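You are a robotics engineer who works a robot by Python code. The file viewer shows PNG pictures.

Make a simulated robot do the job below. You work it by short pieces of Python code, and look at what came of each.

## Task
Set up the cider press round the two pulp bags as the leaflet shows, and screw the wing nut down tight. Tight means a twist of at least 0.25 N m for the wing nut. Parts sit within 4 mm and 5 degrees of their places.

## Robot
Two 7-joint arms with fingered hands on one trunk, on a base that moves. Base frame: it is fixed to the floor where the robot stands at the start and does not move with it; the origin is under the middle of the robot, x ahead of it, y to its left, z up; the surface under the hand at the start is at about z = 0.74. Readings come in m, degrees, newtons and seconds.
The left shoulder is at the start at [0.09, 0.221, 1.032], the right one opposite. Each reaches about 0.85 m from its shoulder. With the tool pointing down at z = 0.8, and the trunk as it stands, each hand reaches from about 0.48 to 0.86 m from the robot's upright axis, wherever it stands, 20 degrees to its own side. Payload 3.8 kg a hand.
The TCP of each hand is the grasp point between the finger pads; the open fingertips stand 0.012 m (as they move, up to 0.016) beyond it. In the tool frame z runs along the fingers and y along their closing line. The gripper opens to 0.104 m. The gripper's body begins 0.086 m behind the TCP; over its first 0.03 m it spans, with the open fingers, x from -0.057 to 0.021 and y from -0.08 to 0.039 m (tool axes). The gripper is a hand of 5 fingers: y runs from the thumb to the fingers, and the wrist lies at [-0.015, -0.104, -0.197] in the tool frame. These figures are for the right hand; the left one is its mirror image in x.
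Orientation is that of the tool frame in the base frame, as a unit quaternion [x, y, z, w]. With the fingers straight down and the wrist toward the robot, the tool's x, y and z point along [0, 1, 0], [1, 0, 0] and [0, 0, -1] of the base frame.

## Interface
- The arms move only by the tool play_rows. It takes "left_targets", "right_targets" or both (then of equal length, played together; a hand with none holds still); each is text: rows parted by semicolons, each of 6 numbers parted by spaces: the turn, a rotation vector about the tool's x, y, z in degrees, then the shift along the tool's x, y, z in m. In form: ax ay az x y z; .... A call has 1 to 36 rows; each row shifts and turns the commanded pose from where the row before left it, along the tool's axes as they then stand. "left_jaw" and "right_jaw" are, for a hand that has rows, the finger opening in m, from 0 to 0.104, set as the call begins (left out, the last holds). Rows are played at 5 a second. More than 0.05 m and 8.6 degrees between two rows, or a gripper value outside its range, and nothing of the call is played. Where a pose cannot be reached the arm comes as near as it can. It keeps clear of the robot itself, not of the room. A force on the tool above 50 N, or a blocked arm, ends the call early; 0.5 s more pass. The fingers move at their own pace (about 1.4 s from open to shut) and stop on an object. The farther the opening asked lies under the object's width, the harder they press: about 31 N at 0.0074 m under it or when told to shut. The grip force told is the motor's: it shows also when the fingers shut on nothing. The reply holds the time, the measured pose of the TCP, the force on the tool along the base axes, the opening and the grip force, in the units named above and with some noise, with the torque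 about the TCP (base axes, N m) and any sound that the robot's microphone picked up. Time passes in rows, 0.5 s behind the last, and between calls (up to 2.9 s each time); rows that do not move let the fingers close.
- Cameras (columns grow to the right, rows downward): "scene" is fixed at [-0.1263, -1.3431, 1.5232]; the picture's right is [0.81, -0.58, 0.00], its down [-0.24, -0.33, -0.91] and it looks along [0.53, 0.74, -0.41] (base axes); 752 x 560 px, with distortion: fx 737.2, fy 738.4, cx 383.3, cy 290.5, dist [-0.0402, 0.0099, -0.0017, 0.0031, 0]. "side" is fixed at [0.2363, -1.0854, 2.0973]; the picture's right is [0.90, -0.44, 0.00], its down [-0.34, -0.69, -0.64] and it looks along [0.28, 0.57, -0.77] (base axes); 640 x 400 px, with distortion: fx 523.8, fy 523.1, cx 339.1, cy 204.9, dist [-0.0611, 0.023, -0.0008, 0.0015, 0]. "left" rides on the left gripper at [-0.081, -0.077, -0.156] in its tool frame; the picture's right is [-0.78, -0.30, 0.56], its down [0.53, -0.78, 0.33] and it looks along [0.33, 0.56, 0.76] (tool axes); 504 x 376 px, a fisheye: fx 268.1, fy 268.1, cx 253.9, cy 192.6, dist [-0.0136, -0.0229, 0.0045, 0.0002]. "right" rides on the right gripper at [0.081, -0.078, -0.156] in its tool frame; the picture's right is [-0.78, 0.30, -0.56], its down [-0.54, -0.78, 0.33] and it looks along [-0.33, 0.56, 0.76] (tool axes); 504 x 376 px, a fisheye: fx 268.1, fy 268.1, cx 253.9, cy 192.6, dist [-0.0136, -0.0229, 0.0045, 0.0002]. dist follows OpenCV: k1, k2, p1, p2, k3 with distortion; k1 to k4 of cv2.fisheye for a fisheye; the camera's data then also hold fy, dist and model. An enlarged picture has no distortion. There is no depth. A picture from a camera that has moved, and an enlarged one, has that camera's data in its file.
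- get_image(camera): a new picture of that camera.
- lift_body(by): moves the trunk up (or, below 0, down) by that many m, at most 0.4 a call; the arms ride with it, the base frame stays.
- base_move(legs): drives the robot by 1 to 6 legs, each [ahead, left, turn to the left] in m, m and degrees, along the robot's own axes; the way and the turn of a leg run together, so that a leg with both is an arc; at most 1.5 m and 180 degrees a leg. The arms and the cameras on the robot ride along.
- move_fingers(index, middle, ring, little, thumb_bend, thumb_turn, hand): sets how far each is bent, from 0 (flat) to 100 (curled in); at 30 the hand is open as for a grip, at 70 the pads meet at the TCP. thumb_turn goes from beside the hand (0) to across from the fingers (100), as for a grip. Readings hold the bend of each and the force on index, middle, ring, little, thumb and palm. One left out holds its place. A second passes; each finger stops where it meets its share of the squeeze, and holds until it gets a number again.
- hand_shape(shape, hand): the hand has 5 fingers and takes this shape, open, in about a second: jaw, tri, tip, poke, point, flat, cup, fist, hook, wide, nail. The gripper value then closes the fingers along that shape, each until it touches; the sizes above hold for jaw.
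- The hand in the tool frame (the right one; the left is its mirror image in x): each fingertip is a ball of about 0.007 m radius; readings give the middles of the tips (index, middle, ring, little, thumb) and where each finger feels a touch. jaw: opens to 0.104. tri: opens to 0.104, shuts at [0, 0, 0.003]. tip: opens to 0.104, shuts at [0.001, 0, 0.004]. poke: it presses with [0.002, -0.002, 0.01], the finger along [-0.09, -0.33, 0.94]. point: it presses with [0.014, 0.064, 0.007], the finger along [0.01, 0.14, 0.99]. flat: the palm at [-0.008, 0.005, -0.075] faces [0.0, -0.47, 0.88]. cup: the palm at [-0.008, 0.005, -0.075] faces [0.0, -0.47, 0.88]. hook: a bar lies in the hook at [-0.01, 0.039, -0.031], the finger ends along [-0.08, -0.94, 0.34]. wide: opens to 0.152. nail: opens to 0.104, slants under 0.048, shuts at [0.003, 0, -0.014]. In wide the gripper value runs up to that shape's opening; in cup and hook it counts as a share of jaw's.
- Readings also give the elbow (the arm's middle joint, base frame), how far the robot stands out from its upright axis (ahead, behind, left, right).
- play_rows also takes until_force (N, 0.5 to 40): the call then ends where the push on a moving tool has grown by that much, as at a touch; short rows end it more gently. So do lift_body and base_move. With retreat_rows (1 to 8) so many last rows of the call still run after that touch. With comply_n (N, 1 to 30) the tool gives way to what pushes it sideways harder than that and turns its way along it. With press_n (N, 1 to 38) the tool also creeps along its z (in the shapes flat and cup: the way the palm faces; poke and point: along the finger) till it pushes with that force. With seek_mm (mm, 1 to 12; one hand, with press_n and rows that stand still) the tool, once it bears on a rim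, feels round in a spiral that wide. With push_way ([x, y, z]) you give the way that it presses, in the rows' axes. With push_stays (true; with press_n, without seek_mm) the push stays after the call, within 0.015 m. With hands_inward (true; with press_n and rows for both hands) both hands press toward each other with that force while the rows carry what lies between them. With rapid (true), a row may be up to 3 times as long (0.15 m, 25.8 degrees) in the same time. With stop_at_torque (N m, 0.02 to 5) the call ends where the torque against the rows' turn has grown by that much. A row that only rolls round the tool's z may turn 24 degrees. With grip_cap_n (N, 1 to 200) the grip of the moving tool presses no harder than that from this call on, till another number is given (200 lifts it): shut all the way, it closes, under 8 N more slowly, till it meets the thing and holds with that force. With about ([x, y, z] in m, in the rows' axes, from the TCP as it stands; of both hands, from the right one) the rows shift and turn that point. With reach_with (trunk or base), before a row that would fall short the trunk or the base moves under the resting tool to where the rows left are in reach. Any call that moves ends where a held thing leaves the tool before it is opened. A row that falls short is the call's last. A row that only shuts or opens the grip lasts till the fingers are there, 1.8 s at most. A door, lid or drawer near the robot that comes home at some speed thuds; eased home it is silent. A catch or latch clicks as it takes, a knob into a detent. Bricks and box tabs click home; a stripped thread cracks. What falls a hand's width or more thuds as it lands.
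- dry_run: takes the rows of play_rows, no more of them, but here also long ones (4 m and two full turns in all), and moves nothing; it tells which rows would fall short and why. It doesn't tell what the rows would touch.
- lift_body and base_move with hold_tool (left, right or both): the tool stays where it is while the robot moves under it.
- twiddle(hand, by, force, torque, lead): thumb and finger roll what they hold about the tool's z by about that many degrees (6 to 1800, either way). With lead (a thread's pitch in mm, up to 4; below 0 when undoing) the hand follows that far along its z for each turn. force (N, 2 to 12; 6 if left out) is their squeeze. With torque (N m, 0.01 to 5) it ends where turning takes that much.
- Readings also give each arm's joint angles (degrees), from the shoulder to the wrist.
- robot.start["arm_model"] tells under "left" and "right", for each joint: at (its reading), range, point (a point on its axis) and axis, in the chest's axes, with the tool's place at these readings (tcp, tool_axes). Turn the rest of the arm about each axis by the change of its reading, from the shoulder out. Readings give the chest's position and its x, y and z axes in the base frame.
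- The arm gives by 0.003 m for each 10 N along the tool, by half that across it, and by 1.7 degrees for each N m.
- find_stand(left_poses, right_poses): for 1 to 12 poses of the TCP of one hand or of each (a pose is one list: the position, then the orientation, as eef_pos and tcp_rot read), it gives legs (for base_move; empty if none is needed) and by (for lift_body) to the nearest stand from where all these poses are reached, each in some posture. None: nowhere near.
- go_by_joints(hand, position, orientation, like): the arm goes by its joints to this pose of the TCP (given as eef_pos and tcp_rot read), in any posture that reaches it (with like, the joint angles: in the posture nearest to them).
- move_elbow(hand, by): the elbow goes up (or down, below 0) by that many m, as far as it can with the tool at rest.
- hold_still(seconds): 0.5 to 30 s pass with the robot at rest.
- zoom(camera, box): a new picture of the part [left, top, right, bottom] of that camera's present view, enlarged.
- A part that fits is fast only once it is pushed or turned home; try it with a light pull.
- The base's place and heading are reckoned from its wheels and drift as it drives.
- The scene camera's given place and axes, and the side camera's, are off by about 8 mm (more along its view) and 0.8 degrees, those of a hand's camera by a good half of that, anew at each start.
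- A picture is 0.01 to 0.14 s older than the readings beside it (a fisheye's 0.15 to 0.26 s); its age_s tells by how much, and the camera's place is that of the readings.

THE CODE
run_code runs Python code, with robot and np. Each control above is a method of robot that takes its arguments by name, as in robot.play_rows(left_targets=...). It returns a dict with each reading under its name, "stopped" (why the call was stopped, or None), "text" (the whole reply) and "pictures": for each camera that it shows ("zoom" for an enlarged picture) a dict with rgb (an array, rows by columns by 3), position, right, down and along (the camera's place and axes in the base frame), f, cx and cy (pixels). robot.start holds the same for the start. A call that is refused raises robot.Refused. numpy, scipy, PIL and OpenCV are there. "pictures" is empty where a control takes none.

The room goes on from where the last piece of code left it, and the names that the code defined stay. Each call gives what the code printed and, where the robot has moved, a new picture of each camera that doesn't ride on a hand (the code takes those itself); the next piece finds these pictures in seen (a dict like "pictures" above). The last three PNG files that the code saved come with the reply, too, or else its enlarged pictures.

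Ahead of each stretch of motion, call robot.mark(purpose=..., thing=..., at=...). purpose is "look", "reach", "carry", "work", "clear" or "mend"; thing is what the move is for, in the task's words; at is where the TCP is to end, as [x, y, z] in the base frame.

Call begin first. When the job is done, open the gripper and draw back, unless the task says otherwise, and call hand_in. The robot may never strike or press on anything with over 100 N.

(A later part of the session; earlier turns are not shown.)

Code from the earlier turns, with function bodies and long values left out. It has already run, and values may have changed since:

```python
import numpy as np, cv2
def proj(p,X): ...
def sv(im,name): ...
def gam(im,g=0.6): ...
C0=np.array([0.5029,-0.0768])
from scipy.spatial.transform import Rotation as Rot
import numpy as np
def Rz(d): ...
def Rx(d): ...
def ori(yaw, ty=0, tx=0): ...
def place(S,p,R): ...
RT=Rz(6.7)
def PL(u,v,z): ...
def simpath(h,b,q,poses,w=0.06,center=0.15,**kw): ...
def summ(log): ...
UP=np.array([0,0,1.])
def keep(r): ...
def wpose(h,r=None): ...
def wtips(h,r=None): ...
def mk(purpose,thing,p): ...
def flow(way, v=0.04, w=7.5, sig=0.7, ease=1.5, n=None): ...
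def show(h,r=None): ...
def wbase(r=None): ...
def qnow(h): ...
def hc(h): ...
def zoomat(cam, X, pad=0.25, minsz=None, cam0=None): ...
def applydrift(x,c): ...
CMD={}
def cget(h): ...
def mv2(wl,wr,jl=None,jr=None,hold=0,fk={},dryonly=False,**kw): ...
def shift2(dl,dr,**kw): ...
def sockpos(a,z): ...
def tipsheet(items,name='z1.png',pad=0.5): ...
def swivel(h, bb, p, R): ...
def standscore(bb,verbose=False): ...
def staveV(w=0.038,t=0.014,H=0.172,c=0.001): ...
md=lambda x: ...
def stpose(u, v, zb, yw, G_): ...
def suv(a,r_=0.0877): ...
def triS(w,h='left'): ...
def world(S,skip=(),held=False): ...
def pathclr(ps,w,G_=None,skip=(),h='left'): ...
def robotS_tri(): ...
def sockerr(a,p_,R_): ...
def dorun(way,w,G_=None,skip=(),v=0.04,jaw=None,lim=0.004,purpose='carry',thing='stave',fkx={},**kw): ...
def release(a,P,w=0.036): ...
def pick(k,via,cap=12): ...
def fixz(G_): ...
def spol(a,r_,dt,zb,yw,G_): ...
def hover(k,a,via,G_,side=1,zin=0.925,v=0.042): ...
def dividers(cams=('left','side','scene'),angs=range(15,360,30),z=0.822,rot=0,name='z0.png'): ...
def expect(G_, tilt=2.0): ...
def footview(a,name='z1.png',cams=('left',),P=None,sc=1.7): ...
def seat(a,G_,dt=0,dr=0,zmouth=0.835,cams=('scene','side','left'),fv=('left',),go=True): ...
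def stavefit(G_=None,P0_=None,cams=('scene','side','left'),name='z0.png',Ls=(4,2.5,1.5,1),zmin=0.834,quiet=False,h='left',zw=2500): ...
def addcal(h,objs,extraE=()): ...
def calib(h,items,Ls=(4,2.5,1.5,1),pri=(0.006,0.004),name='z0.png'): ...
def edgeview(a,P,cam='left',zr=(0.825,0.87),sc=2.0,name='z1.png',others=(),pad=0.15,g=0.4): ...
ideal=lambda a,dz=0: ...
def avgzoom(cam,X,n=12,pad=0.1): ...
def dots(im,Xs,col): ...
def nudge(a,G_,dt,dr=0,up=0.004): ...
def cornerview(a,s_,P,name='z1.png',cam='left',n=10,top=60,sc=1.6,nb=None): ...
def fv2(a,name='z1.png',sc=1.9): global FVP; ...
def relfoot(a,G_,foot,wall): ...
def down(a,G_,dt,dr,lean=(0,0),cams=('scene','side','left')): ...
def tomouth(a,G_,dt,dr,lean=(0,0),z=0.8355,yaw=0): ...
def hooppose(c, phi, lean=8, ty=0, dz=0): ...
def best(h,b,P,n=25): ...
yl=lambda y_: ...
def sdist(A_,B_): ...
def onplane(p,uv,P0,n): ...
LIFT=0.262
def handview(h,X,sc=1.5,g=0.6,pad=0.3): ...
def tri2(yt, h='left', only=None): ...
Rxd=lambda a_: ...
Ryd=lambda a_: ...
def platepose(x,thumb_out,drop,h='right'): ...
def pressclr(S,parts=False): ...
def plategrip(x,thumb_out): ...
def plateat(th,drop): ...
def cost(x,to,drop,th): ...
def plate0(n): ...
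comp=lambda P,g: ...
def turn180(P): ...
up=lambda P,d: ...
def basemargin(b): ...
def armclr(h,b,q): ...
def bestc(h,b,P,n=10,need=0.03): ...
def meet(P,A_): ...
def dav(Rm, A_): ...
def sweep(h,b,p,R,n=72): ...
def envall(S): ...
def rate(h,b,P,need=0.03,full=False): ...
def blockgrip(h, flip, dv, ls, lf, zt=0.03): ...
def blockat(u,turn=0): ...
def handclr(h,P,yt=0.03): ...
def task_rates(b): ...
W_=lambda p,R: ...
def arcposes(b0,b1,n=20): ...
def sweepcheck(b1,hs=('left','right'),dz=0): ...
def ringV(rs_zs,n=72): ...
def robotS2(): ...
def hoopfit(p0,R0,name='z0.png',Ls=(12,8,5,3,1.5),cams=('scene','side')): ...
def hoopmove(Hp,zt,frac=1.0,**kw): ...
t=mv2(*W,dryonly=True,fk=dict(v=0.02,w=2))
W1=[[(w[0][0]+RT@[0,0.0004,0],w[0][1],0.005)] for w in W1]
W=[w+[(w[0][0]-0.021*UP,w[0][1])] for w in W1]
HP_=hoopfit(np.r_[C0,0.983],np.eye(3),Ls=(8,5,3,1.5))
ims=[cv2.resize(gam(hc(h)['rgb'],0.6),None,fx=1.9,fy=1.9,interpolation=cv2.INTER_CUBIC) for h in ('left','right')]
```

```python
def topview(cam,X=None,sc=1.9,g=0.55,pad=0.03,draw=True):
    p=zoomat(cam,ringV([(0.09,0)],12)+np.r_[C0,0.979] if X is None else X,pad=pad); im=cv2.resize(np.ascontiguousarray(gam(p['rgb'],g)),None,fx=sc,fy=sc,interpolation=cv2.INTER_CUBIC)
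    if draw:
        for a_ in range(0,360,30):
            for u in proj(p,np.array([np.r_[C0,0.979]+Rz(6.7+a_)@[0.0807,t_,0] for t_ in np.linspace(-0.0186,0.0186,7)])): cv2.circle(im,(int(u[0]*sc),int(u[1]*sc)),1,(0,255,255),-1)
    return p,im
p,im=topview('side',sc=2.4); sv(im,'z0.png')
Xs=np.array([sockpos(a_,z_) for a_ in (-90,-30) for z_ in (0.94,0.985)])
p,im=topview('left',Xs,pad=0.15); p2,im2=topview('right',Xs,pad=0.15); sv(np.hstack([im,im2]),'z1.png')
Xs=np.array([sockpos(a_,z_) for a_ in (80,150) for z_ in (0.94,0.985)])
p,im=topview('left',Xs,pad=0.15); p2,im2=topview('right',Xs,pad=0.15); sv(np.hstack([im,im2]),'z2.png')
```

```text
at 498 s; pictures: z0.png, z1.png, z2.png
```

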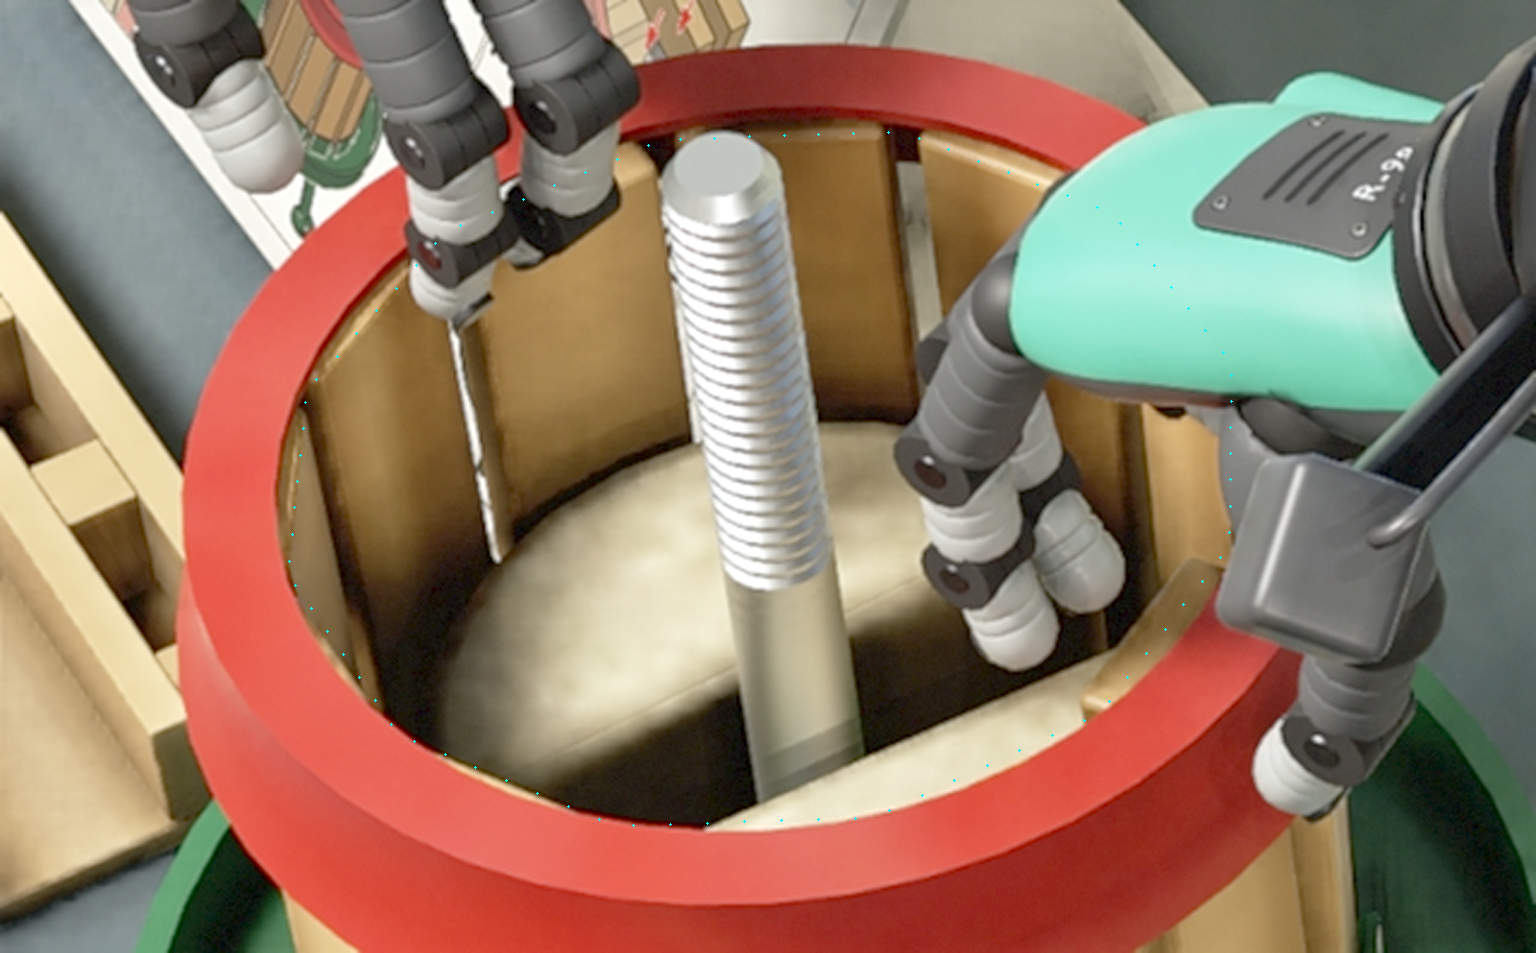

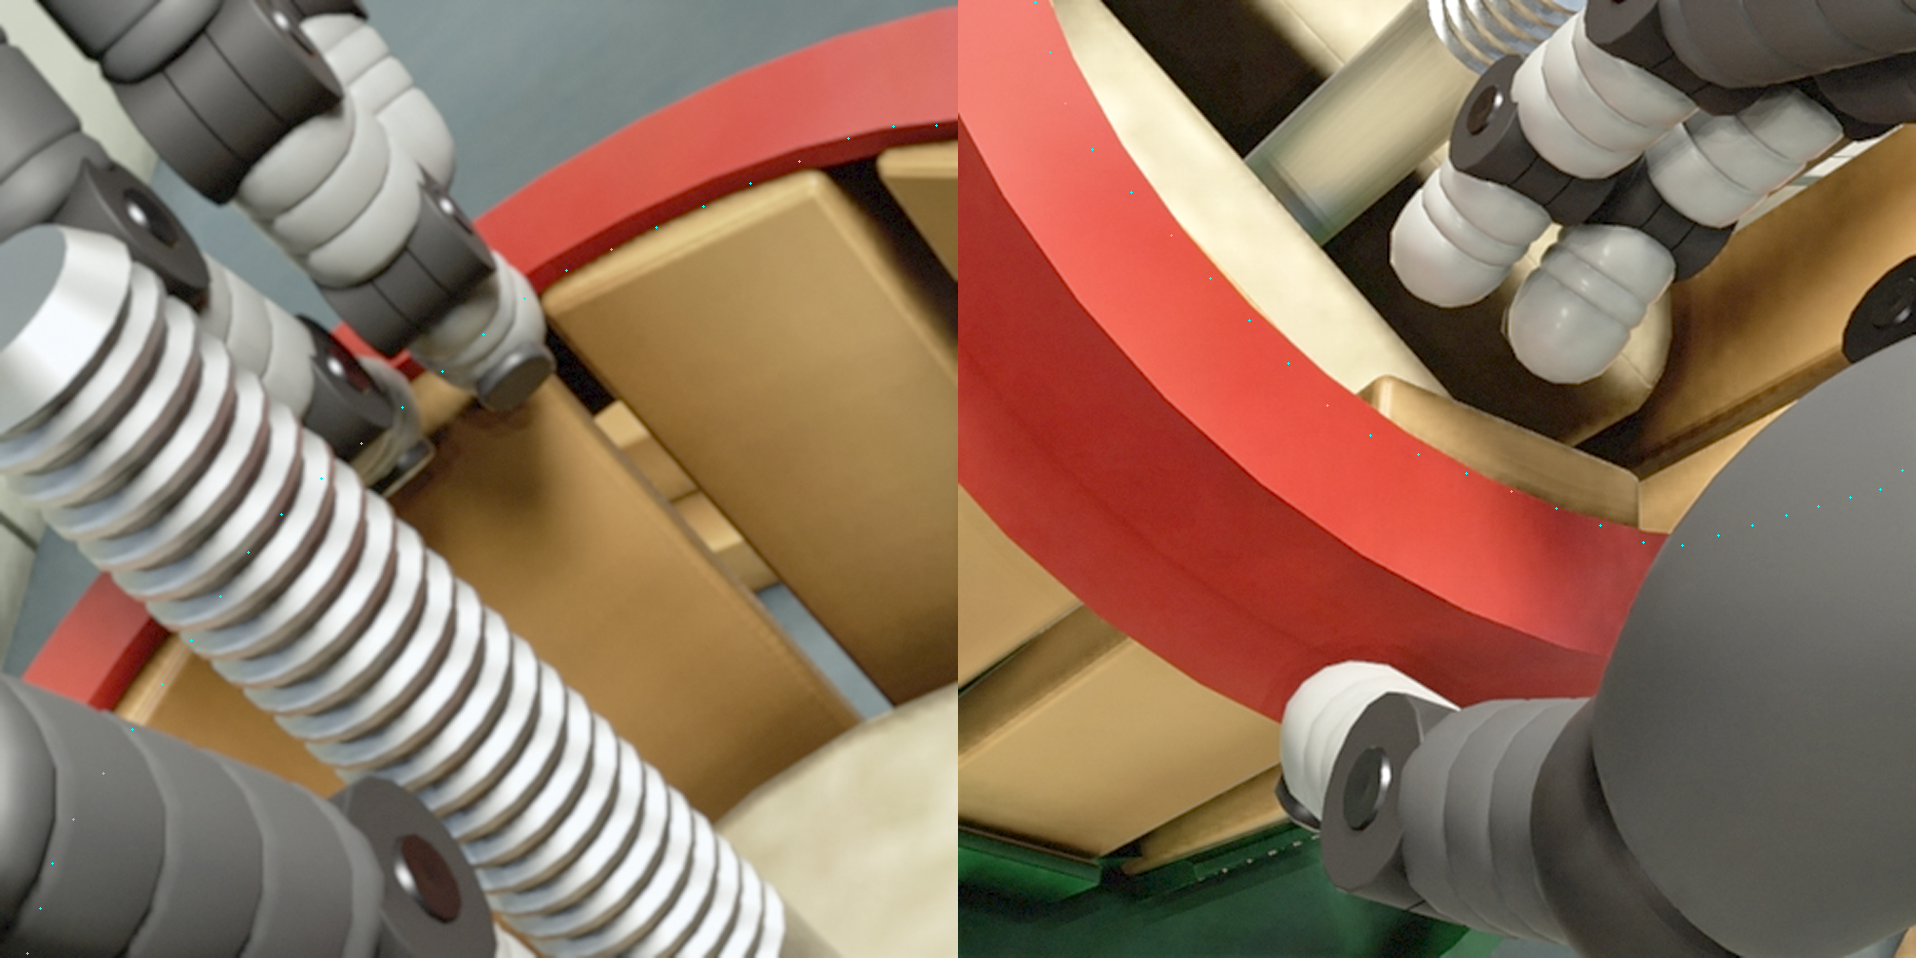

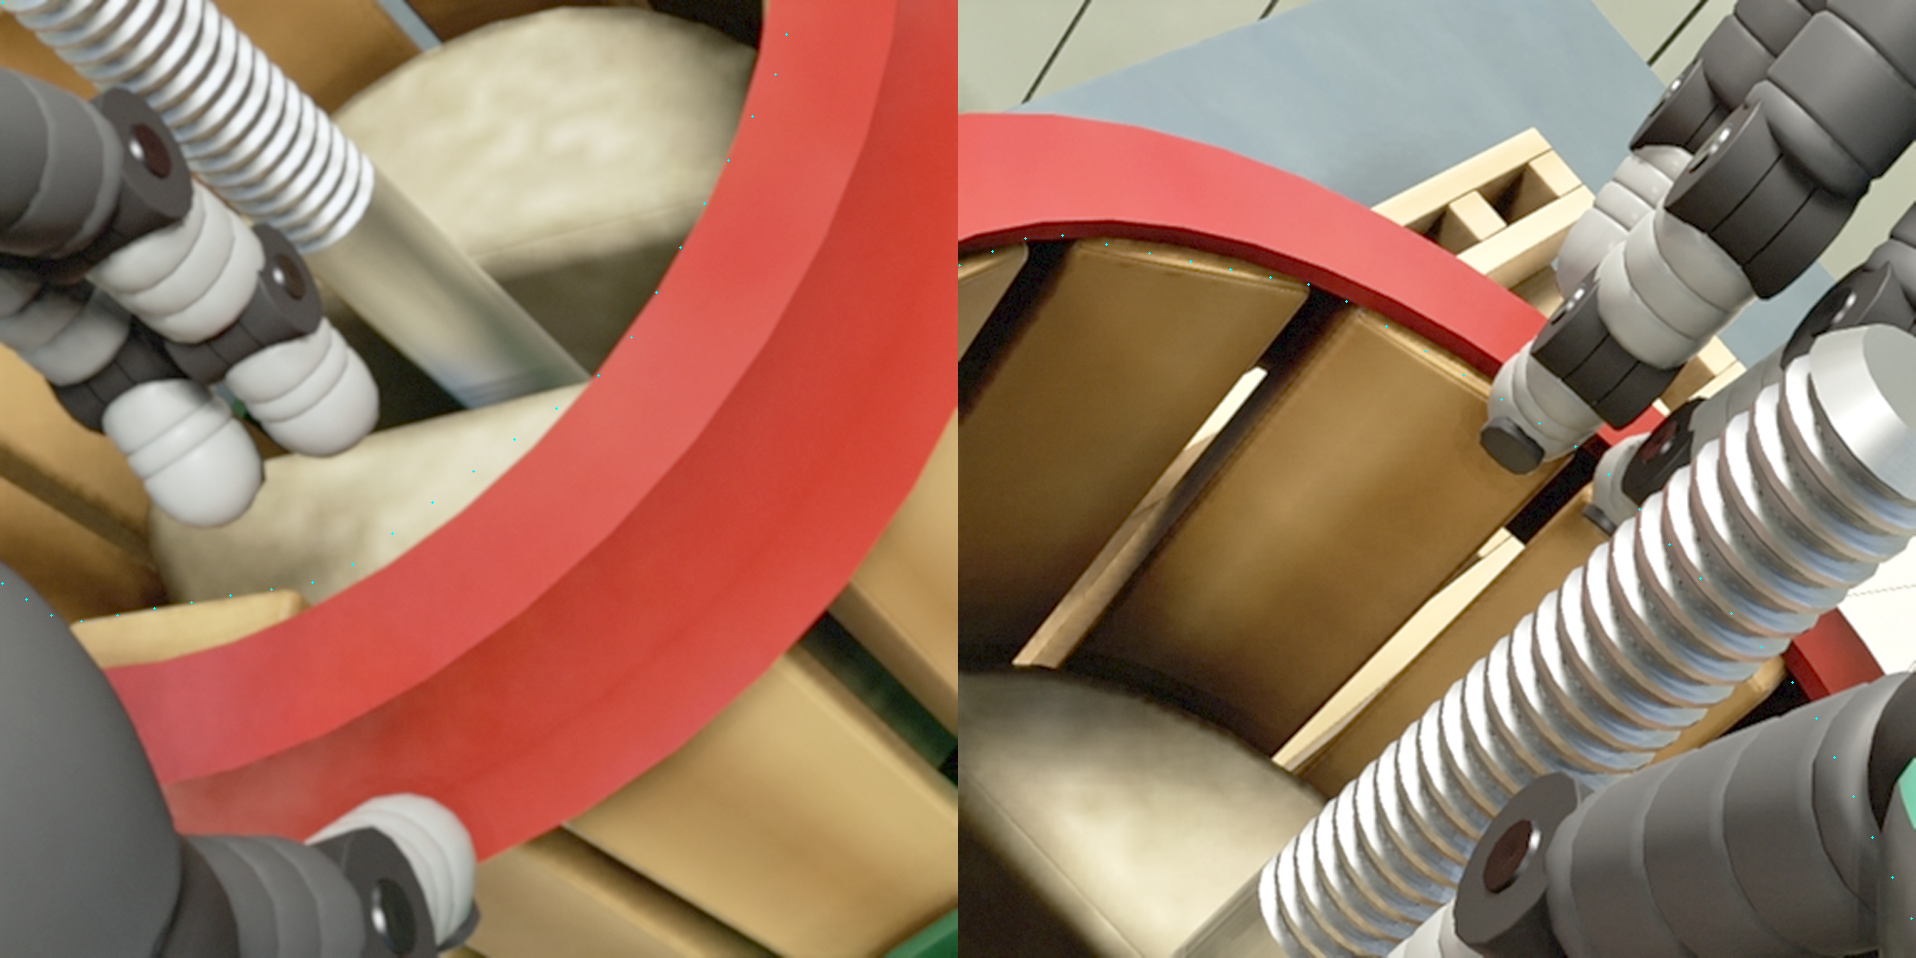

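```python
cl,cr=cget('left'),cget('right')
applydrift(np.array([-0.0007,-0.0035,0.0]),np.r_[C0,0.99]); CMD['left']=CMD['right']=None
def ringpose(a_,r_,z_,lean=4):
    R=ori(6.7+a_+180)@Rx(-lean); return np.r_[C0,z_]+Rz(6.7+a_)@[r_,0,0]-R@[0,0,0.0035],R
TL=ringpose(93,0.0912,0.971); TR=ringpose(-61,0.0912,0.971)
print(np.round(cget('left')[0],4),np.round(TL[0],4),np.round(cget('right')[0],4),np.round(TR[0],4))
for h,T_ in (('left',TL),('right',TR)):
    print(h,{k_:round(v_,4) for k_,v_ in pressclr(place(tri2(0.027,h),*T_)).items()})
wl=[(TL[0]+0.012*UP,TL[1]),TL+(0.008,)]; wr=[(TR[0]+0.012*UP,TR[1]),TR+(0.008,)]
t=mv2(wl,wr,dryonly=True,fk=dict(v=0.012,w=5))
if 'every row' in t:
    mk('mend','stave',TR[0]); r=mv2(wl,wr,fk=dict(v=0.012,w=5),jl=0.044,jr=0.044)
    for h,T_ in (('left',TL),('right',TR)):
        T=wtips(h)[[0,1,4]]; print(h,np.round(np.c_[np.linalg.norm(T[:,:2]-C0,axis=1),T[:,2]],4).tolist())
    ims=[handview(h,wtips(h)[[0,1,4]],pad=0.5)[1] for h in ('left','right')]; sv(np.hstack(ims),'z1.png')
    TSa=tipsheet([('scene','right',[0,1,4]),('side','left',[0,1,4])],name='z2.png')
```

```text
[0.461  0.0084 0.991 ] [0.4875 0.0133 0.9745] [ 0.5442 -0.1594  0.9916] [ 0.5563 -0.1511  0.9745]
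left {'spin': 0.0286, 'stave': 0.0086, 'hoop': 0.0047}
right {'spin': 0.0286, 'stave': 0.0088, 'hoop': 0.0047}
7 ['every row is in reach', 'left fingertips at the last pose, as now bent (base frame): [[0.478, -0.008, 0.973], [0.496, -0.005, 0.973], [0.505, 0.036, 1.03], [0.515, 0.039, 1.037], [0.477, 0.048, 0.97]]']
left t=499.8 stop: None p [0.4882 0.014  0.9743] yaw -80.0 z [ 0.009 -0.071 -0.997] F [0.4, 0.3, -0.3] M [0.01, 0.02, 0.0] w 0.0433 g 0.1 [0.0, 0.0, 0.0, 0.1, 0.0, 0.0] q [64.9, 18.3, -35.9, 68.4, 84.9, -101.8, -69.5] 
   >> left joints allow a turn about the tool's z of: [50.0, -140.0]
   >> right joints allow a turn about the tool's z of: [130.0, -110.0]
   >> stops so far: 2
right t=499.8 stop: None p [ 0.5559 -0.1526  0.9745] yaw 125.7 z [-0.04   0.057 -0.998] F [0.5, 0.8, 0.6] M [0.0, -0.02, 0.0] w 0.0431 g 0.1 [0.0, 0.0, 0.0, 0.0, 0.0, 0.0] q [57.7, 26.9, -32.2, 82.0, 85.3, -97.6, -59.2] 
   >> left joints allow a turn about the tool's z of: [50.0, -140.0]
   >> right joints allow a turn about the tool's z of: [130.0, -110.0]
   >> stops so far: 2
left [[0.0635, 0.9725], [0.0633, 0.9719], [0.1212, 0.9694]]
right [[0.0646, 0.9724], [0.0646, 0.9734], [0.1225, 0.9694]]
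scene right (561, 752, 3) [[276.0, 281.0], [301.0, 257.0], [475.0, 303.0]] px/mm 3.4940409431257162
side left (397, 640, 3) [[325.0, 243.0], [364.0, 226.0], [277.0, 161.0]] px/mm 2.3762045289889917
at 500 s; pictures: scene, side, z1.png, z2.png
```

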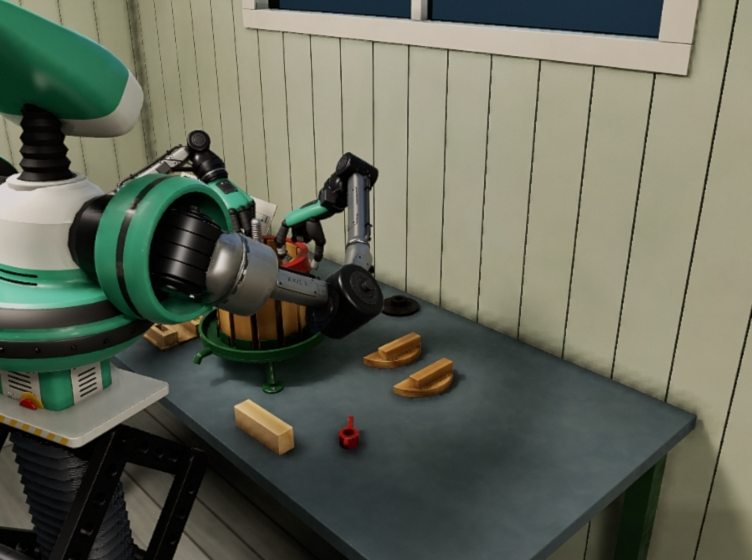

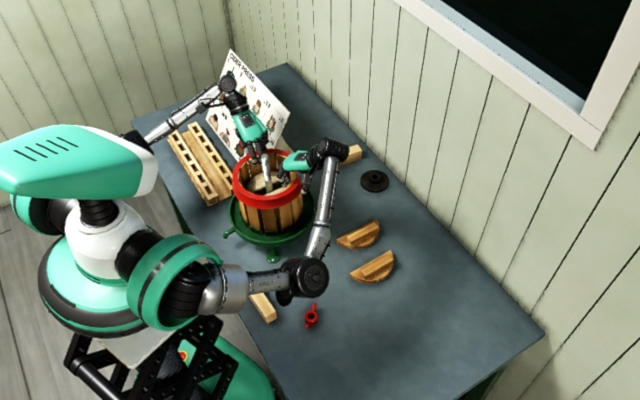

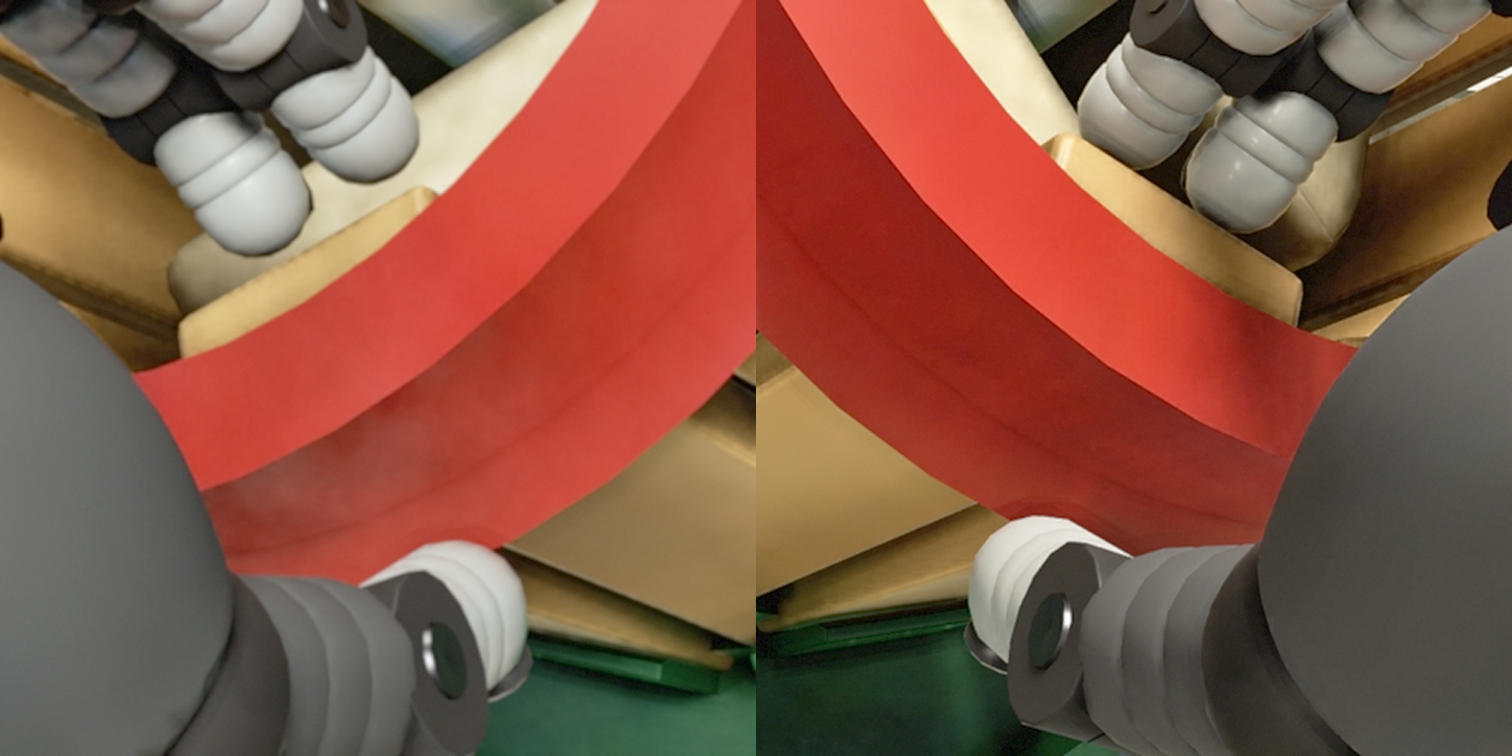

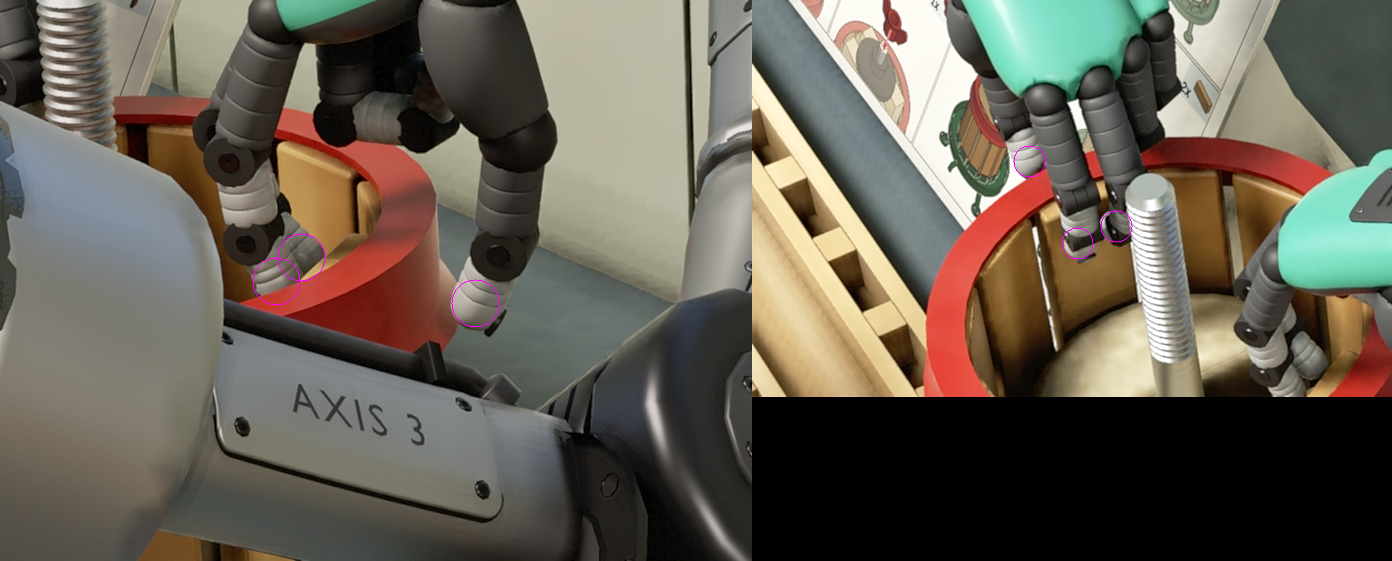

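```python
z6='0 0 0 0 0 0'
r=keep(robot.play_rows(left_targets=';'.join([z6]*3),right_targets=';'.join([z6]*3),left_jaw=0.019,right_jaw=0.020,grip_cap_n=10)); show('left'); show('right')
for h in ('left','right'):
    T=wtips(h)[[0,1,4]]; print(h,np.round(np.c_[np.linalg.norm(T[:,:2]-C0,axis=1),T[:,2]],4).tolist())
ims=[handview(h,wtips(h)[[0,1,4]],pad=0.9)[1] for h in ('left','right')]; sv(np.hstack(ims),'z1.png')
p,im=topview('side',sc=2.4); sv(im,'z0.png')
```

```text
left t=502.1 stop: None p [0.4879 0.0135 0.9748] yaw -80.0 z [ 0.009 -0.071 -0.997] F [-0.3, 0.2, -0.6] M [0.03, -0.01, -0.03] w 0.0193 g 0.0 [0.1, 0.1, 0.0, 0.0, 0.2, 0.2] q [64.9, 18.4, -35.9, 68.6, 85.0, -101.8, -69.3] 
   >> left_mean force: [-0.46, 0.77, -0.17]
   >> right_mean force: [0.32, -0.62, 0.09]
   >> left joints allow a turn about the tool's z of: [50.0, -140.0]
   >> right joints allow a turn about the tool's z of: [130.0, -110.0]
   >> stops so far: 2
right t=502.1 stop: None p [ 0.5555 -0.1521  0.9742] yaw 125.7 z [-0.04   0.057 -0.998] F [0.7, -0.2, -0.2] M [0.0, -0.01, -0.02] w 0.0176 g 0.1 [0.1, 0.1, 0.0, 0.1, 0.0, 0.1] q [57.7, 26.8, -32.2, 82.0, 85.3, -97.6, -59.1] 
   >> left_mean force: [-0.46, 0.77, -0.17]
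   >> right_mean force: [0.32, -0.62, 0.09]
   >> left joints allow a turn about the tool's z of: [50.0, -140.0]
   >> right joints allow a turn about the tool's z of: [130.0, -110.0]
   >> stops so far: 2
left [[0.0751, 0.972], [0.0746, 0.9723], [0.1104, 0.9704]]
right [[0.0745, 0.9716], [0.075, 0.9725], [0.1114, 0.9684]]
at 502 s; pictures: scene, side, z1.png, z0.png
```

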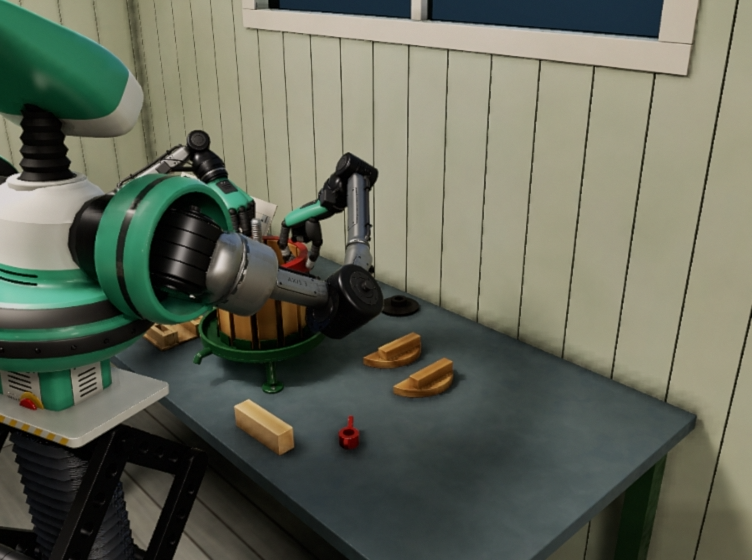

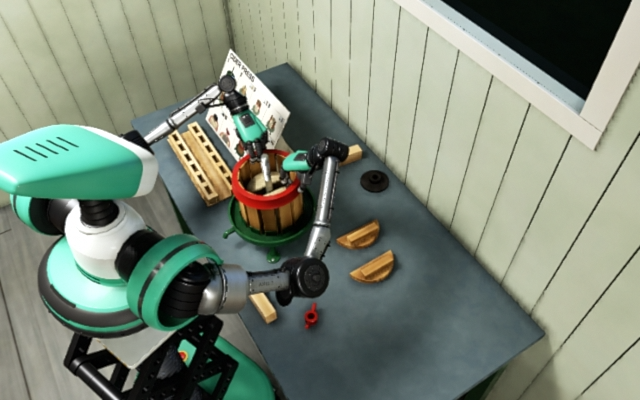

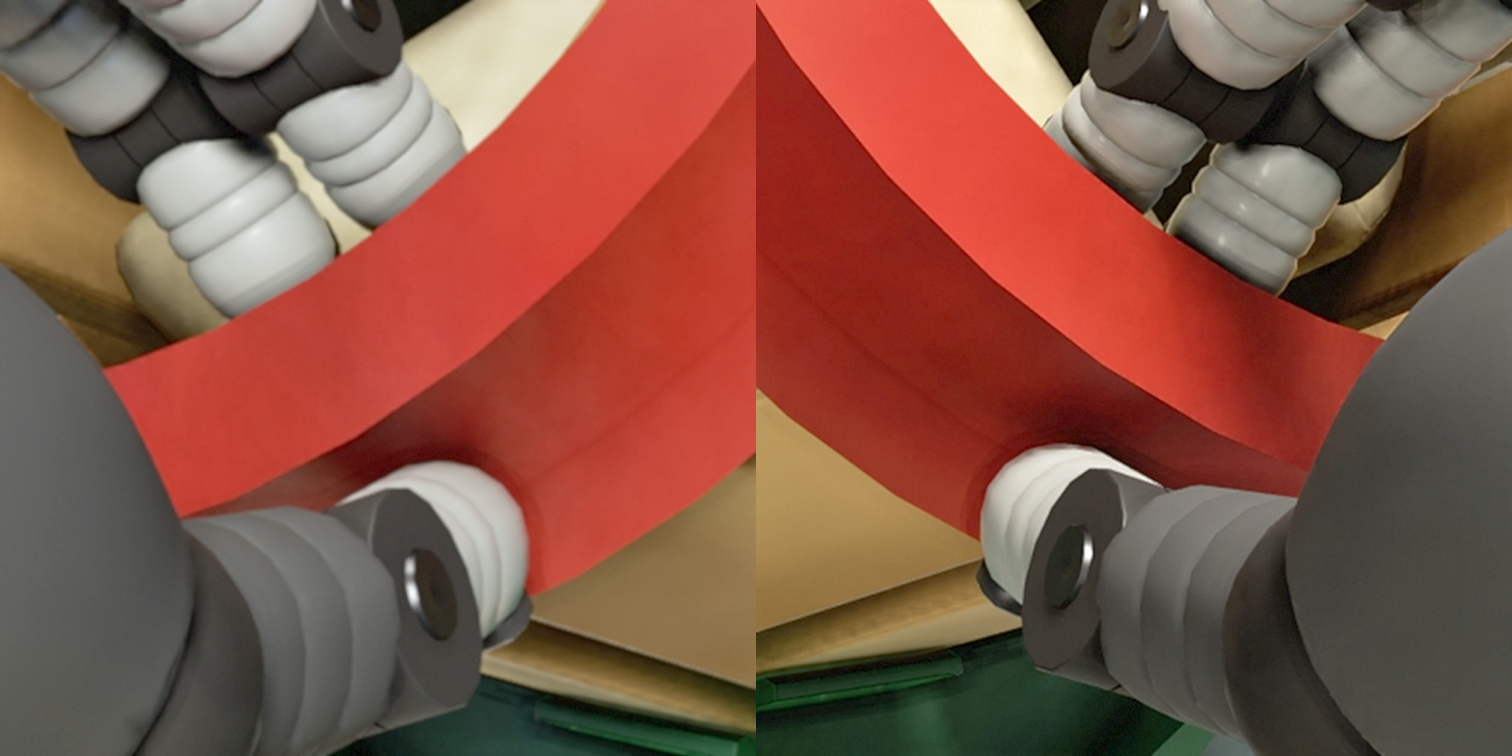

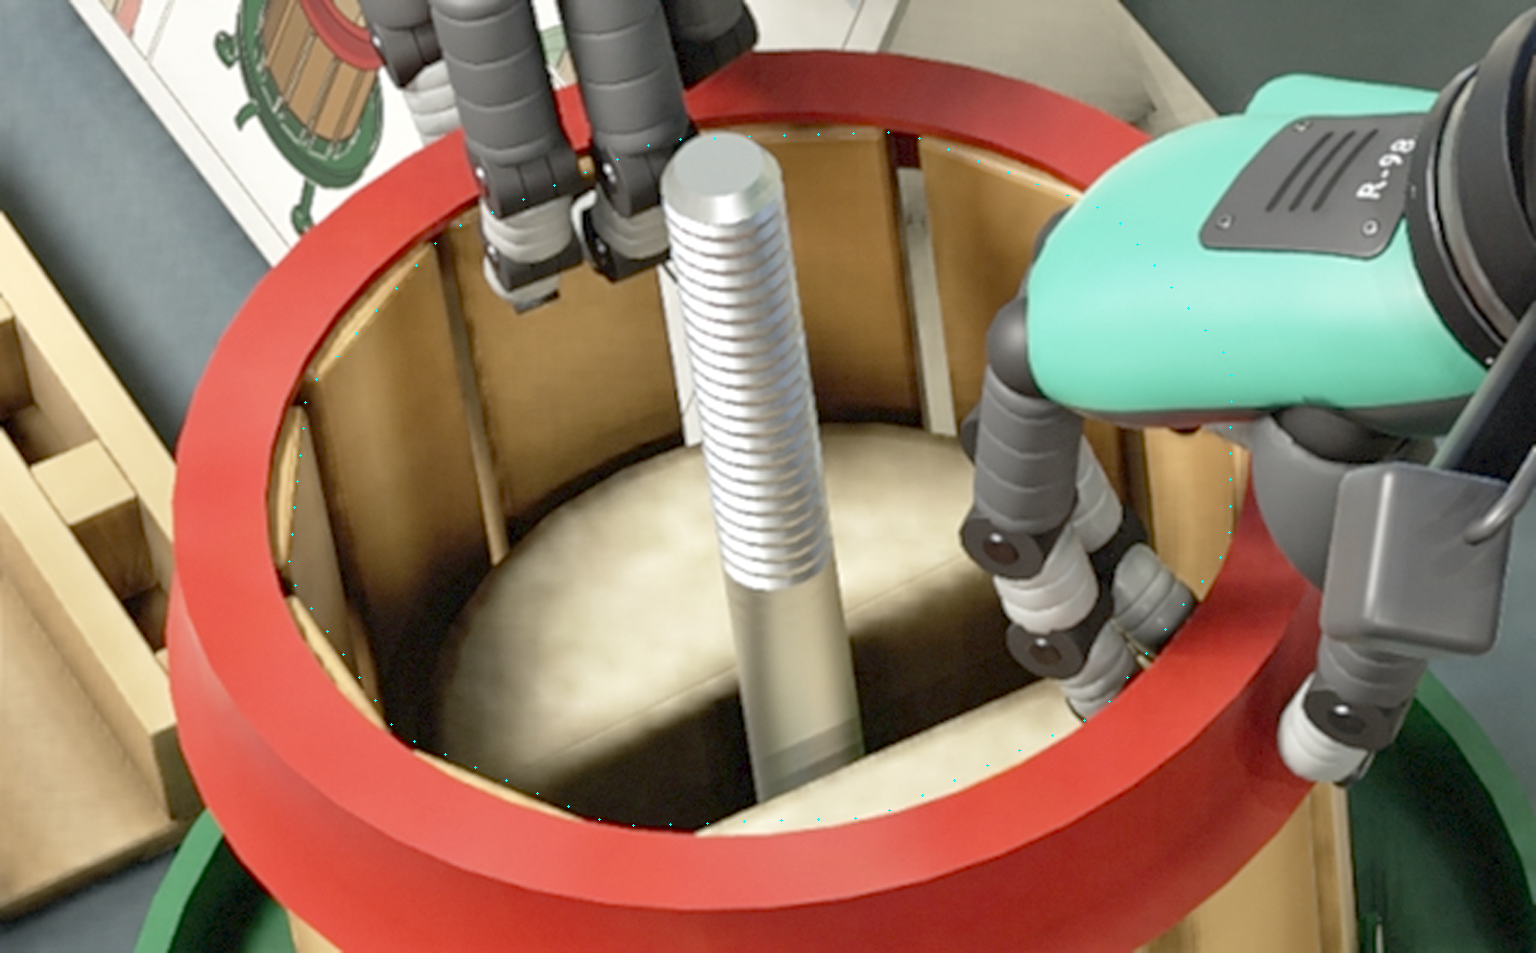

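```python
mk('clear','hoop',wpose('right')[0])
z6='0 0 0 0 0 0'
pl_,Rl_=cget('left'); pr_,Rr_=cget('right')
GP=plategrip([0.030,3,12,0.030],True); gP1=comp(plate0('P1'),GP)
wl=[(pl_+0.006*UP,Rl_,0.004),(pl_+0.045*UP,Rl_),(PL(-0.025,0.15,1.10),ori(-72)@Rx(-4)),(PL(-0.04,0.19,1.16),ori(-65)@Rx(-4))]
wr=[(pr_+0.006*UP,Rr_,0.004),(pr_+0.045*UP,Rr_),(np.array([0.66,-0.225,1.02]),ori(110)@Rxd(4)),(gP1[0]+np.array([-0.025,0,0.17]),gP1[1])]
fk_=dict(v=0.035); t=mv2(wl,wr,dryonly=True,fk=fk_)
n_=max(len(flow([cget('left')]+wl,**fk_)),len(flow([cget('right')]+wr,**fk_)))
for h,w_ in (('left',wl),('right',wr)):
    ps=flow([cget(h)]+w_,n=n_,**fk_); print(h,[round(min(pressclr(place(tri2(0.025,h),*P_)).values()),3) for P_ in ps[:9]],summ(simpath(h,np.r_[wbase(),LIFT],qnow(h),ps,rack=False,cage=True)))
if 'every row' in t:
    mk('reach','half plate',gP1[0]); r=mv2(wl,wr,jl=0.036,jr=0.036,fk=fk_); print(r['left_elbow'],r['right_elbow'])
    HP_=hoopfit(np.r_[C0,0.982],np.eye(3),Ls=(5,3,1.5)); p,im=topview('side',sc=2.4); sv(im,'z1.png')
```

```text
11 ['every row is in reach', 'left fingertips at the last pose, as now bent (base frame): [[0.434, 0.095, 1.158], [0.448, 0.102, 1.158], [0.451, 0.135, 1.215], [0.46, 0.142, 1.222], [0.426, 0.131, 1.156]]']
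left [0.003, 0.003, 0.006, 0.027, 0.049, 0.071, 0.094, 0.118, 0.144] err 0.000 marg 7 clear cage 0.163 @0/11 end [  86.   32.  -38.   67.  100. -108.  -53.]
right [0.003, 0.003, 0.014, 0.024, 0.028, 0.049, 0.074, 0.093, 0.112] err 0.000 marg 16 clear cage 0.169 @0/11 end [ 80.  26. -47.  37.  76. -90. -64.]
left t=504.8 stop: None p [0.442  0.109  1.1608] yaw -64.9 z [ 0.033 -0.062 -0.998] F [-0.5, -0.5, 0.3] M [-0.01, 0.0, 0.03] w 0.0334 g 0.0 [0.1, 0.0, 0.0, 0.0, 0.0, 0.0] q [87.2, 34.2, -41.1, 67.9, 102.6, -106.0, -53.1] 
   >> left joints allow a turn about the tool's z of: [30.0, -210.0]
   >> right joints allow a turn about the tool's z of: [160.0, 0.0]
   >> stops so far: 2
right t=504.8 stop: None p [ 0.7365 -0.2486  0.944 ] yaw 96.8 z [-0.032 -0.214 -0.976] F [0.4, -0.2, 0.7] M [0.04, 0.02, 0.02] w 0.0352 g 0.0 [0.0, 0.0, 0.1, 0.1, 0.0, 0.1] q [76.9, 25.1, -37.7, 38.9, 68.5, -93.0, -63.4] 
   >> left joints allow a turn about the tool's z of: [30.0, -210.0]
   >> right joints allow a turn about the tool's z of: [160.0, 0.0]
   >> stops so far: 2
[0.129, 0.1638, 1.168] [0.4779, -0.4399, 1.1173]
[(185, 0.11)] hoop uvz [-0.0023 -0.0024  0.9836] normal deg (u,v) [-0.25 -0.47] rel. hands [-88.3  -9.6 -68.7]
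at 505 s; pictures: scene, side, z0.png, z1.png
```

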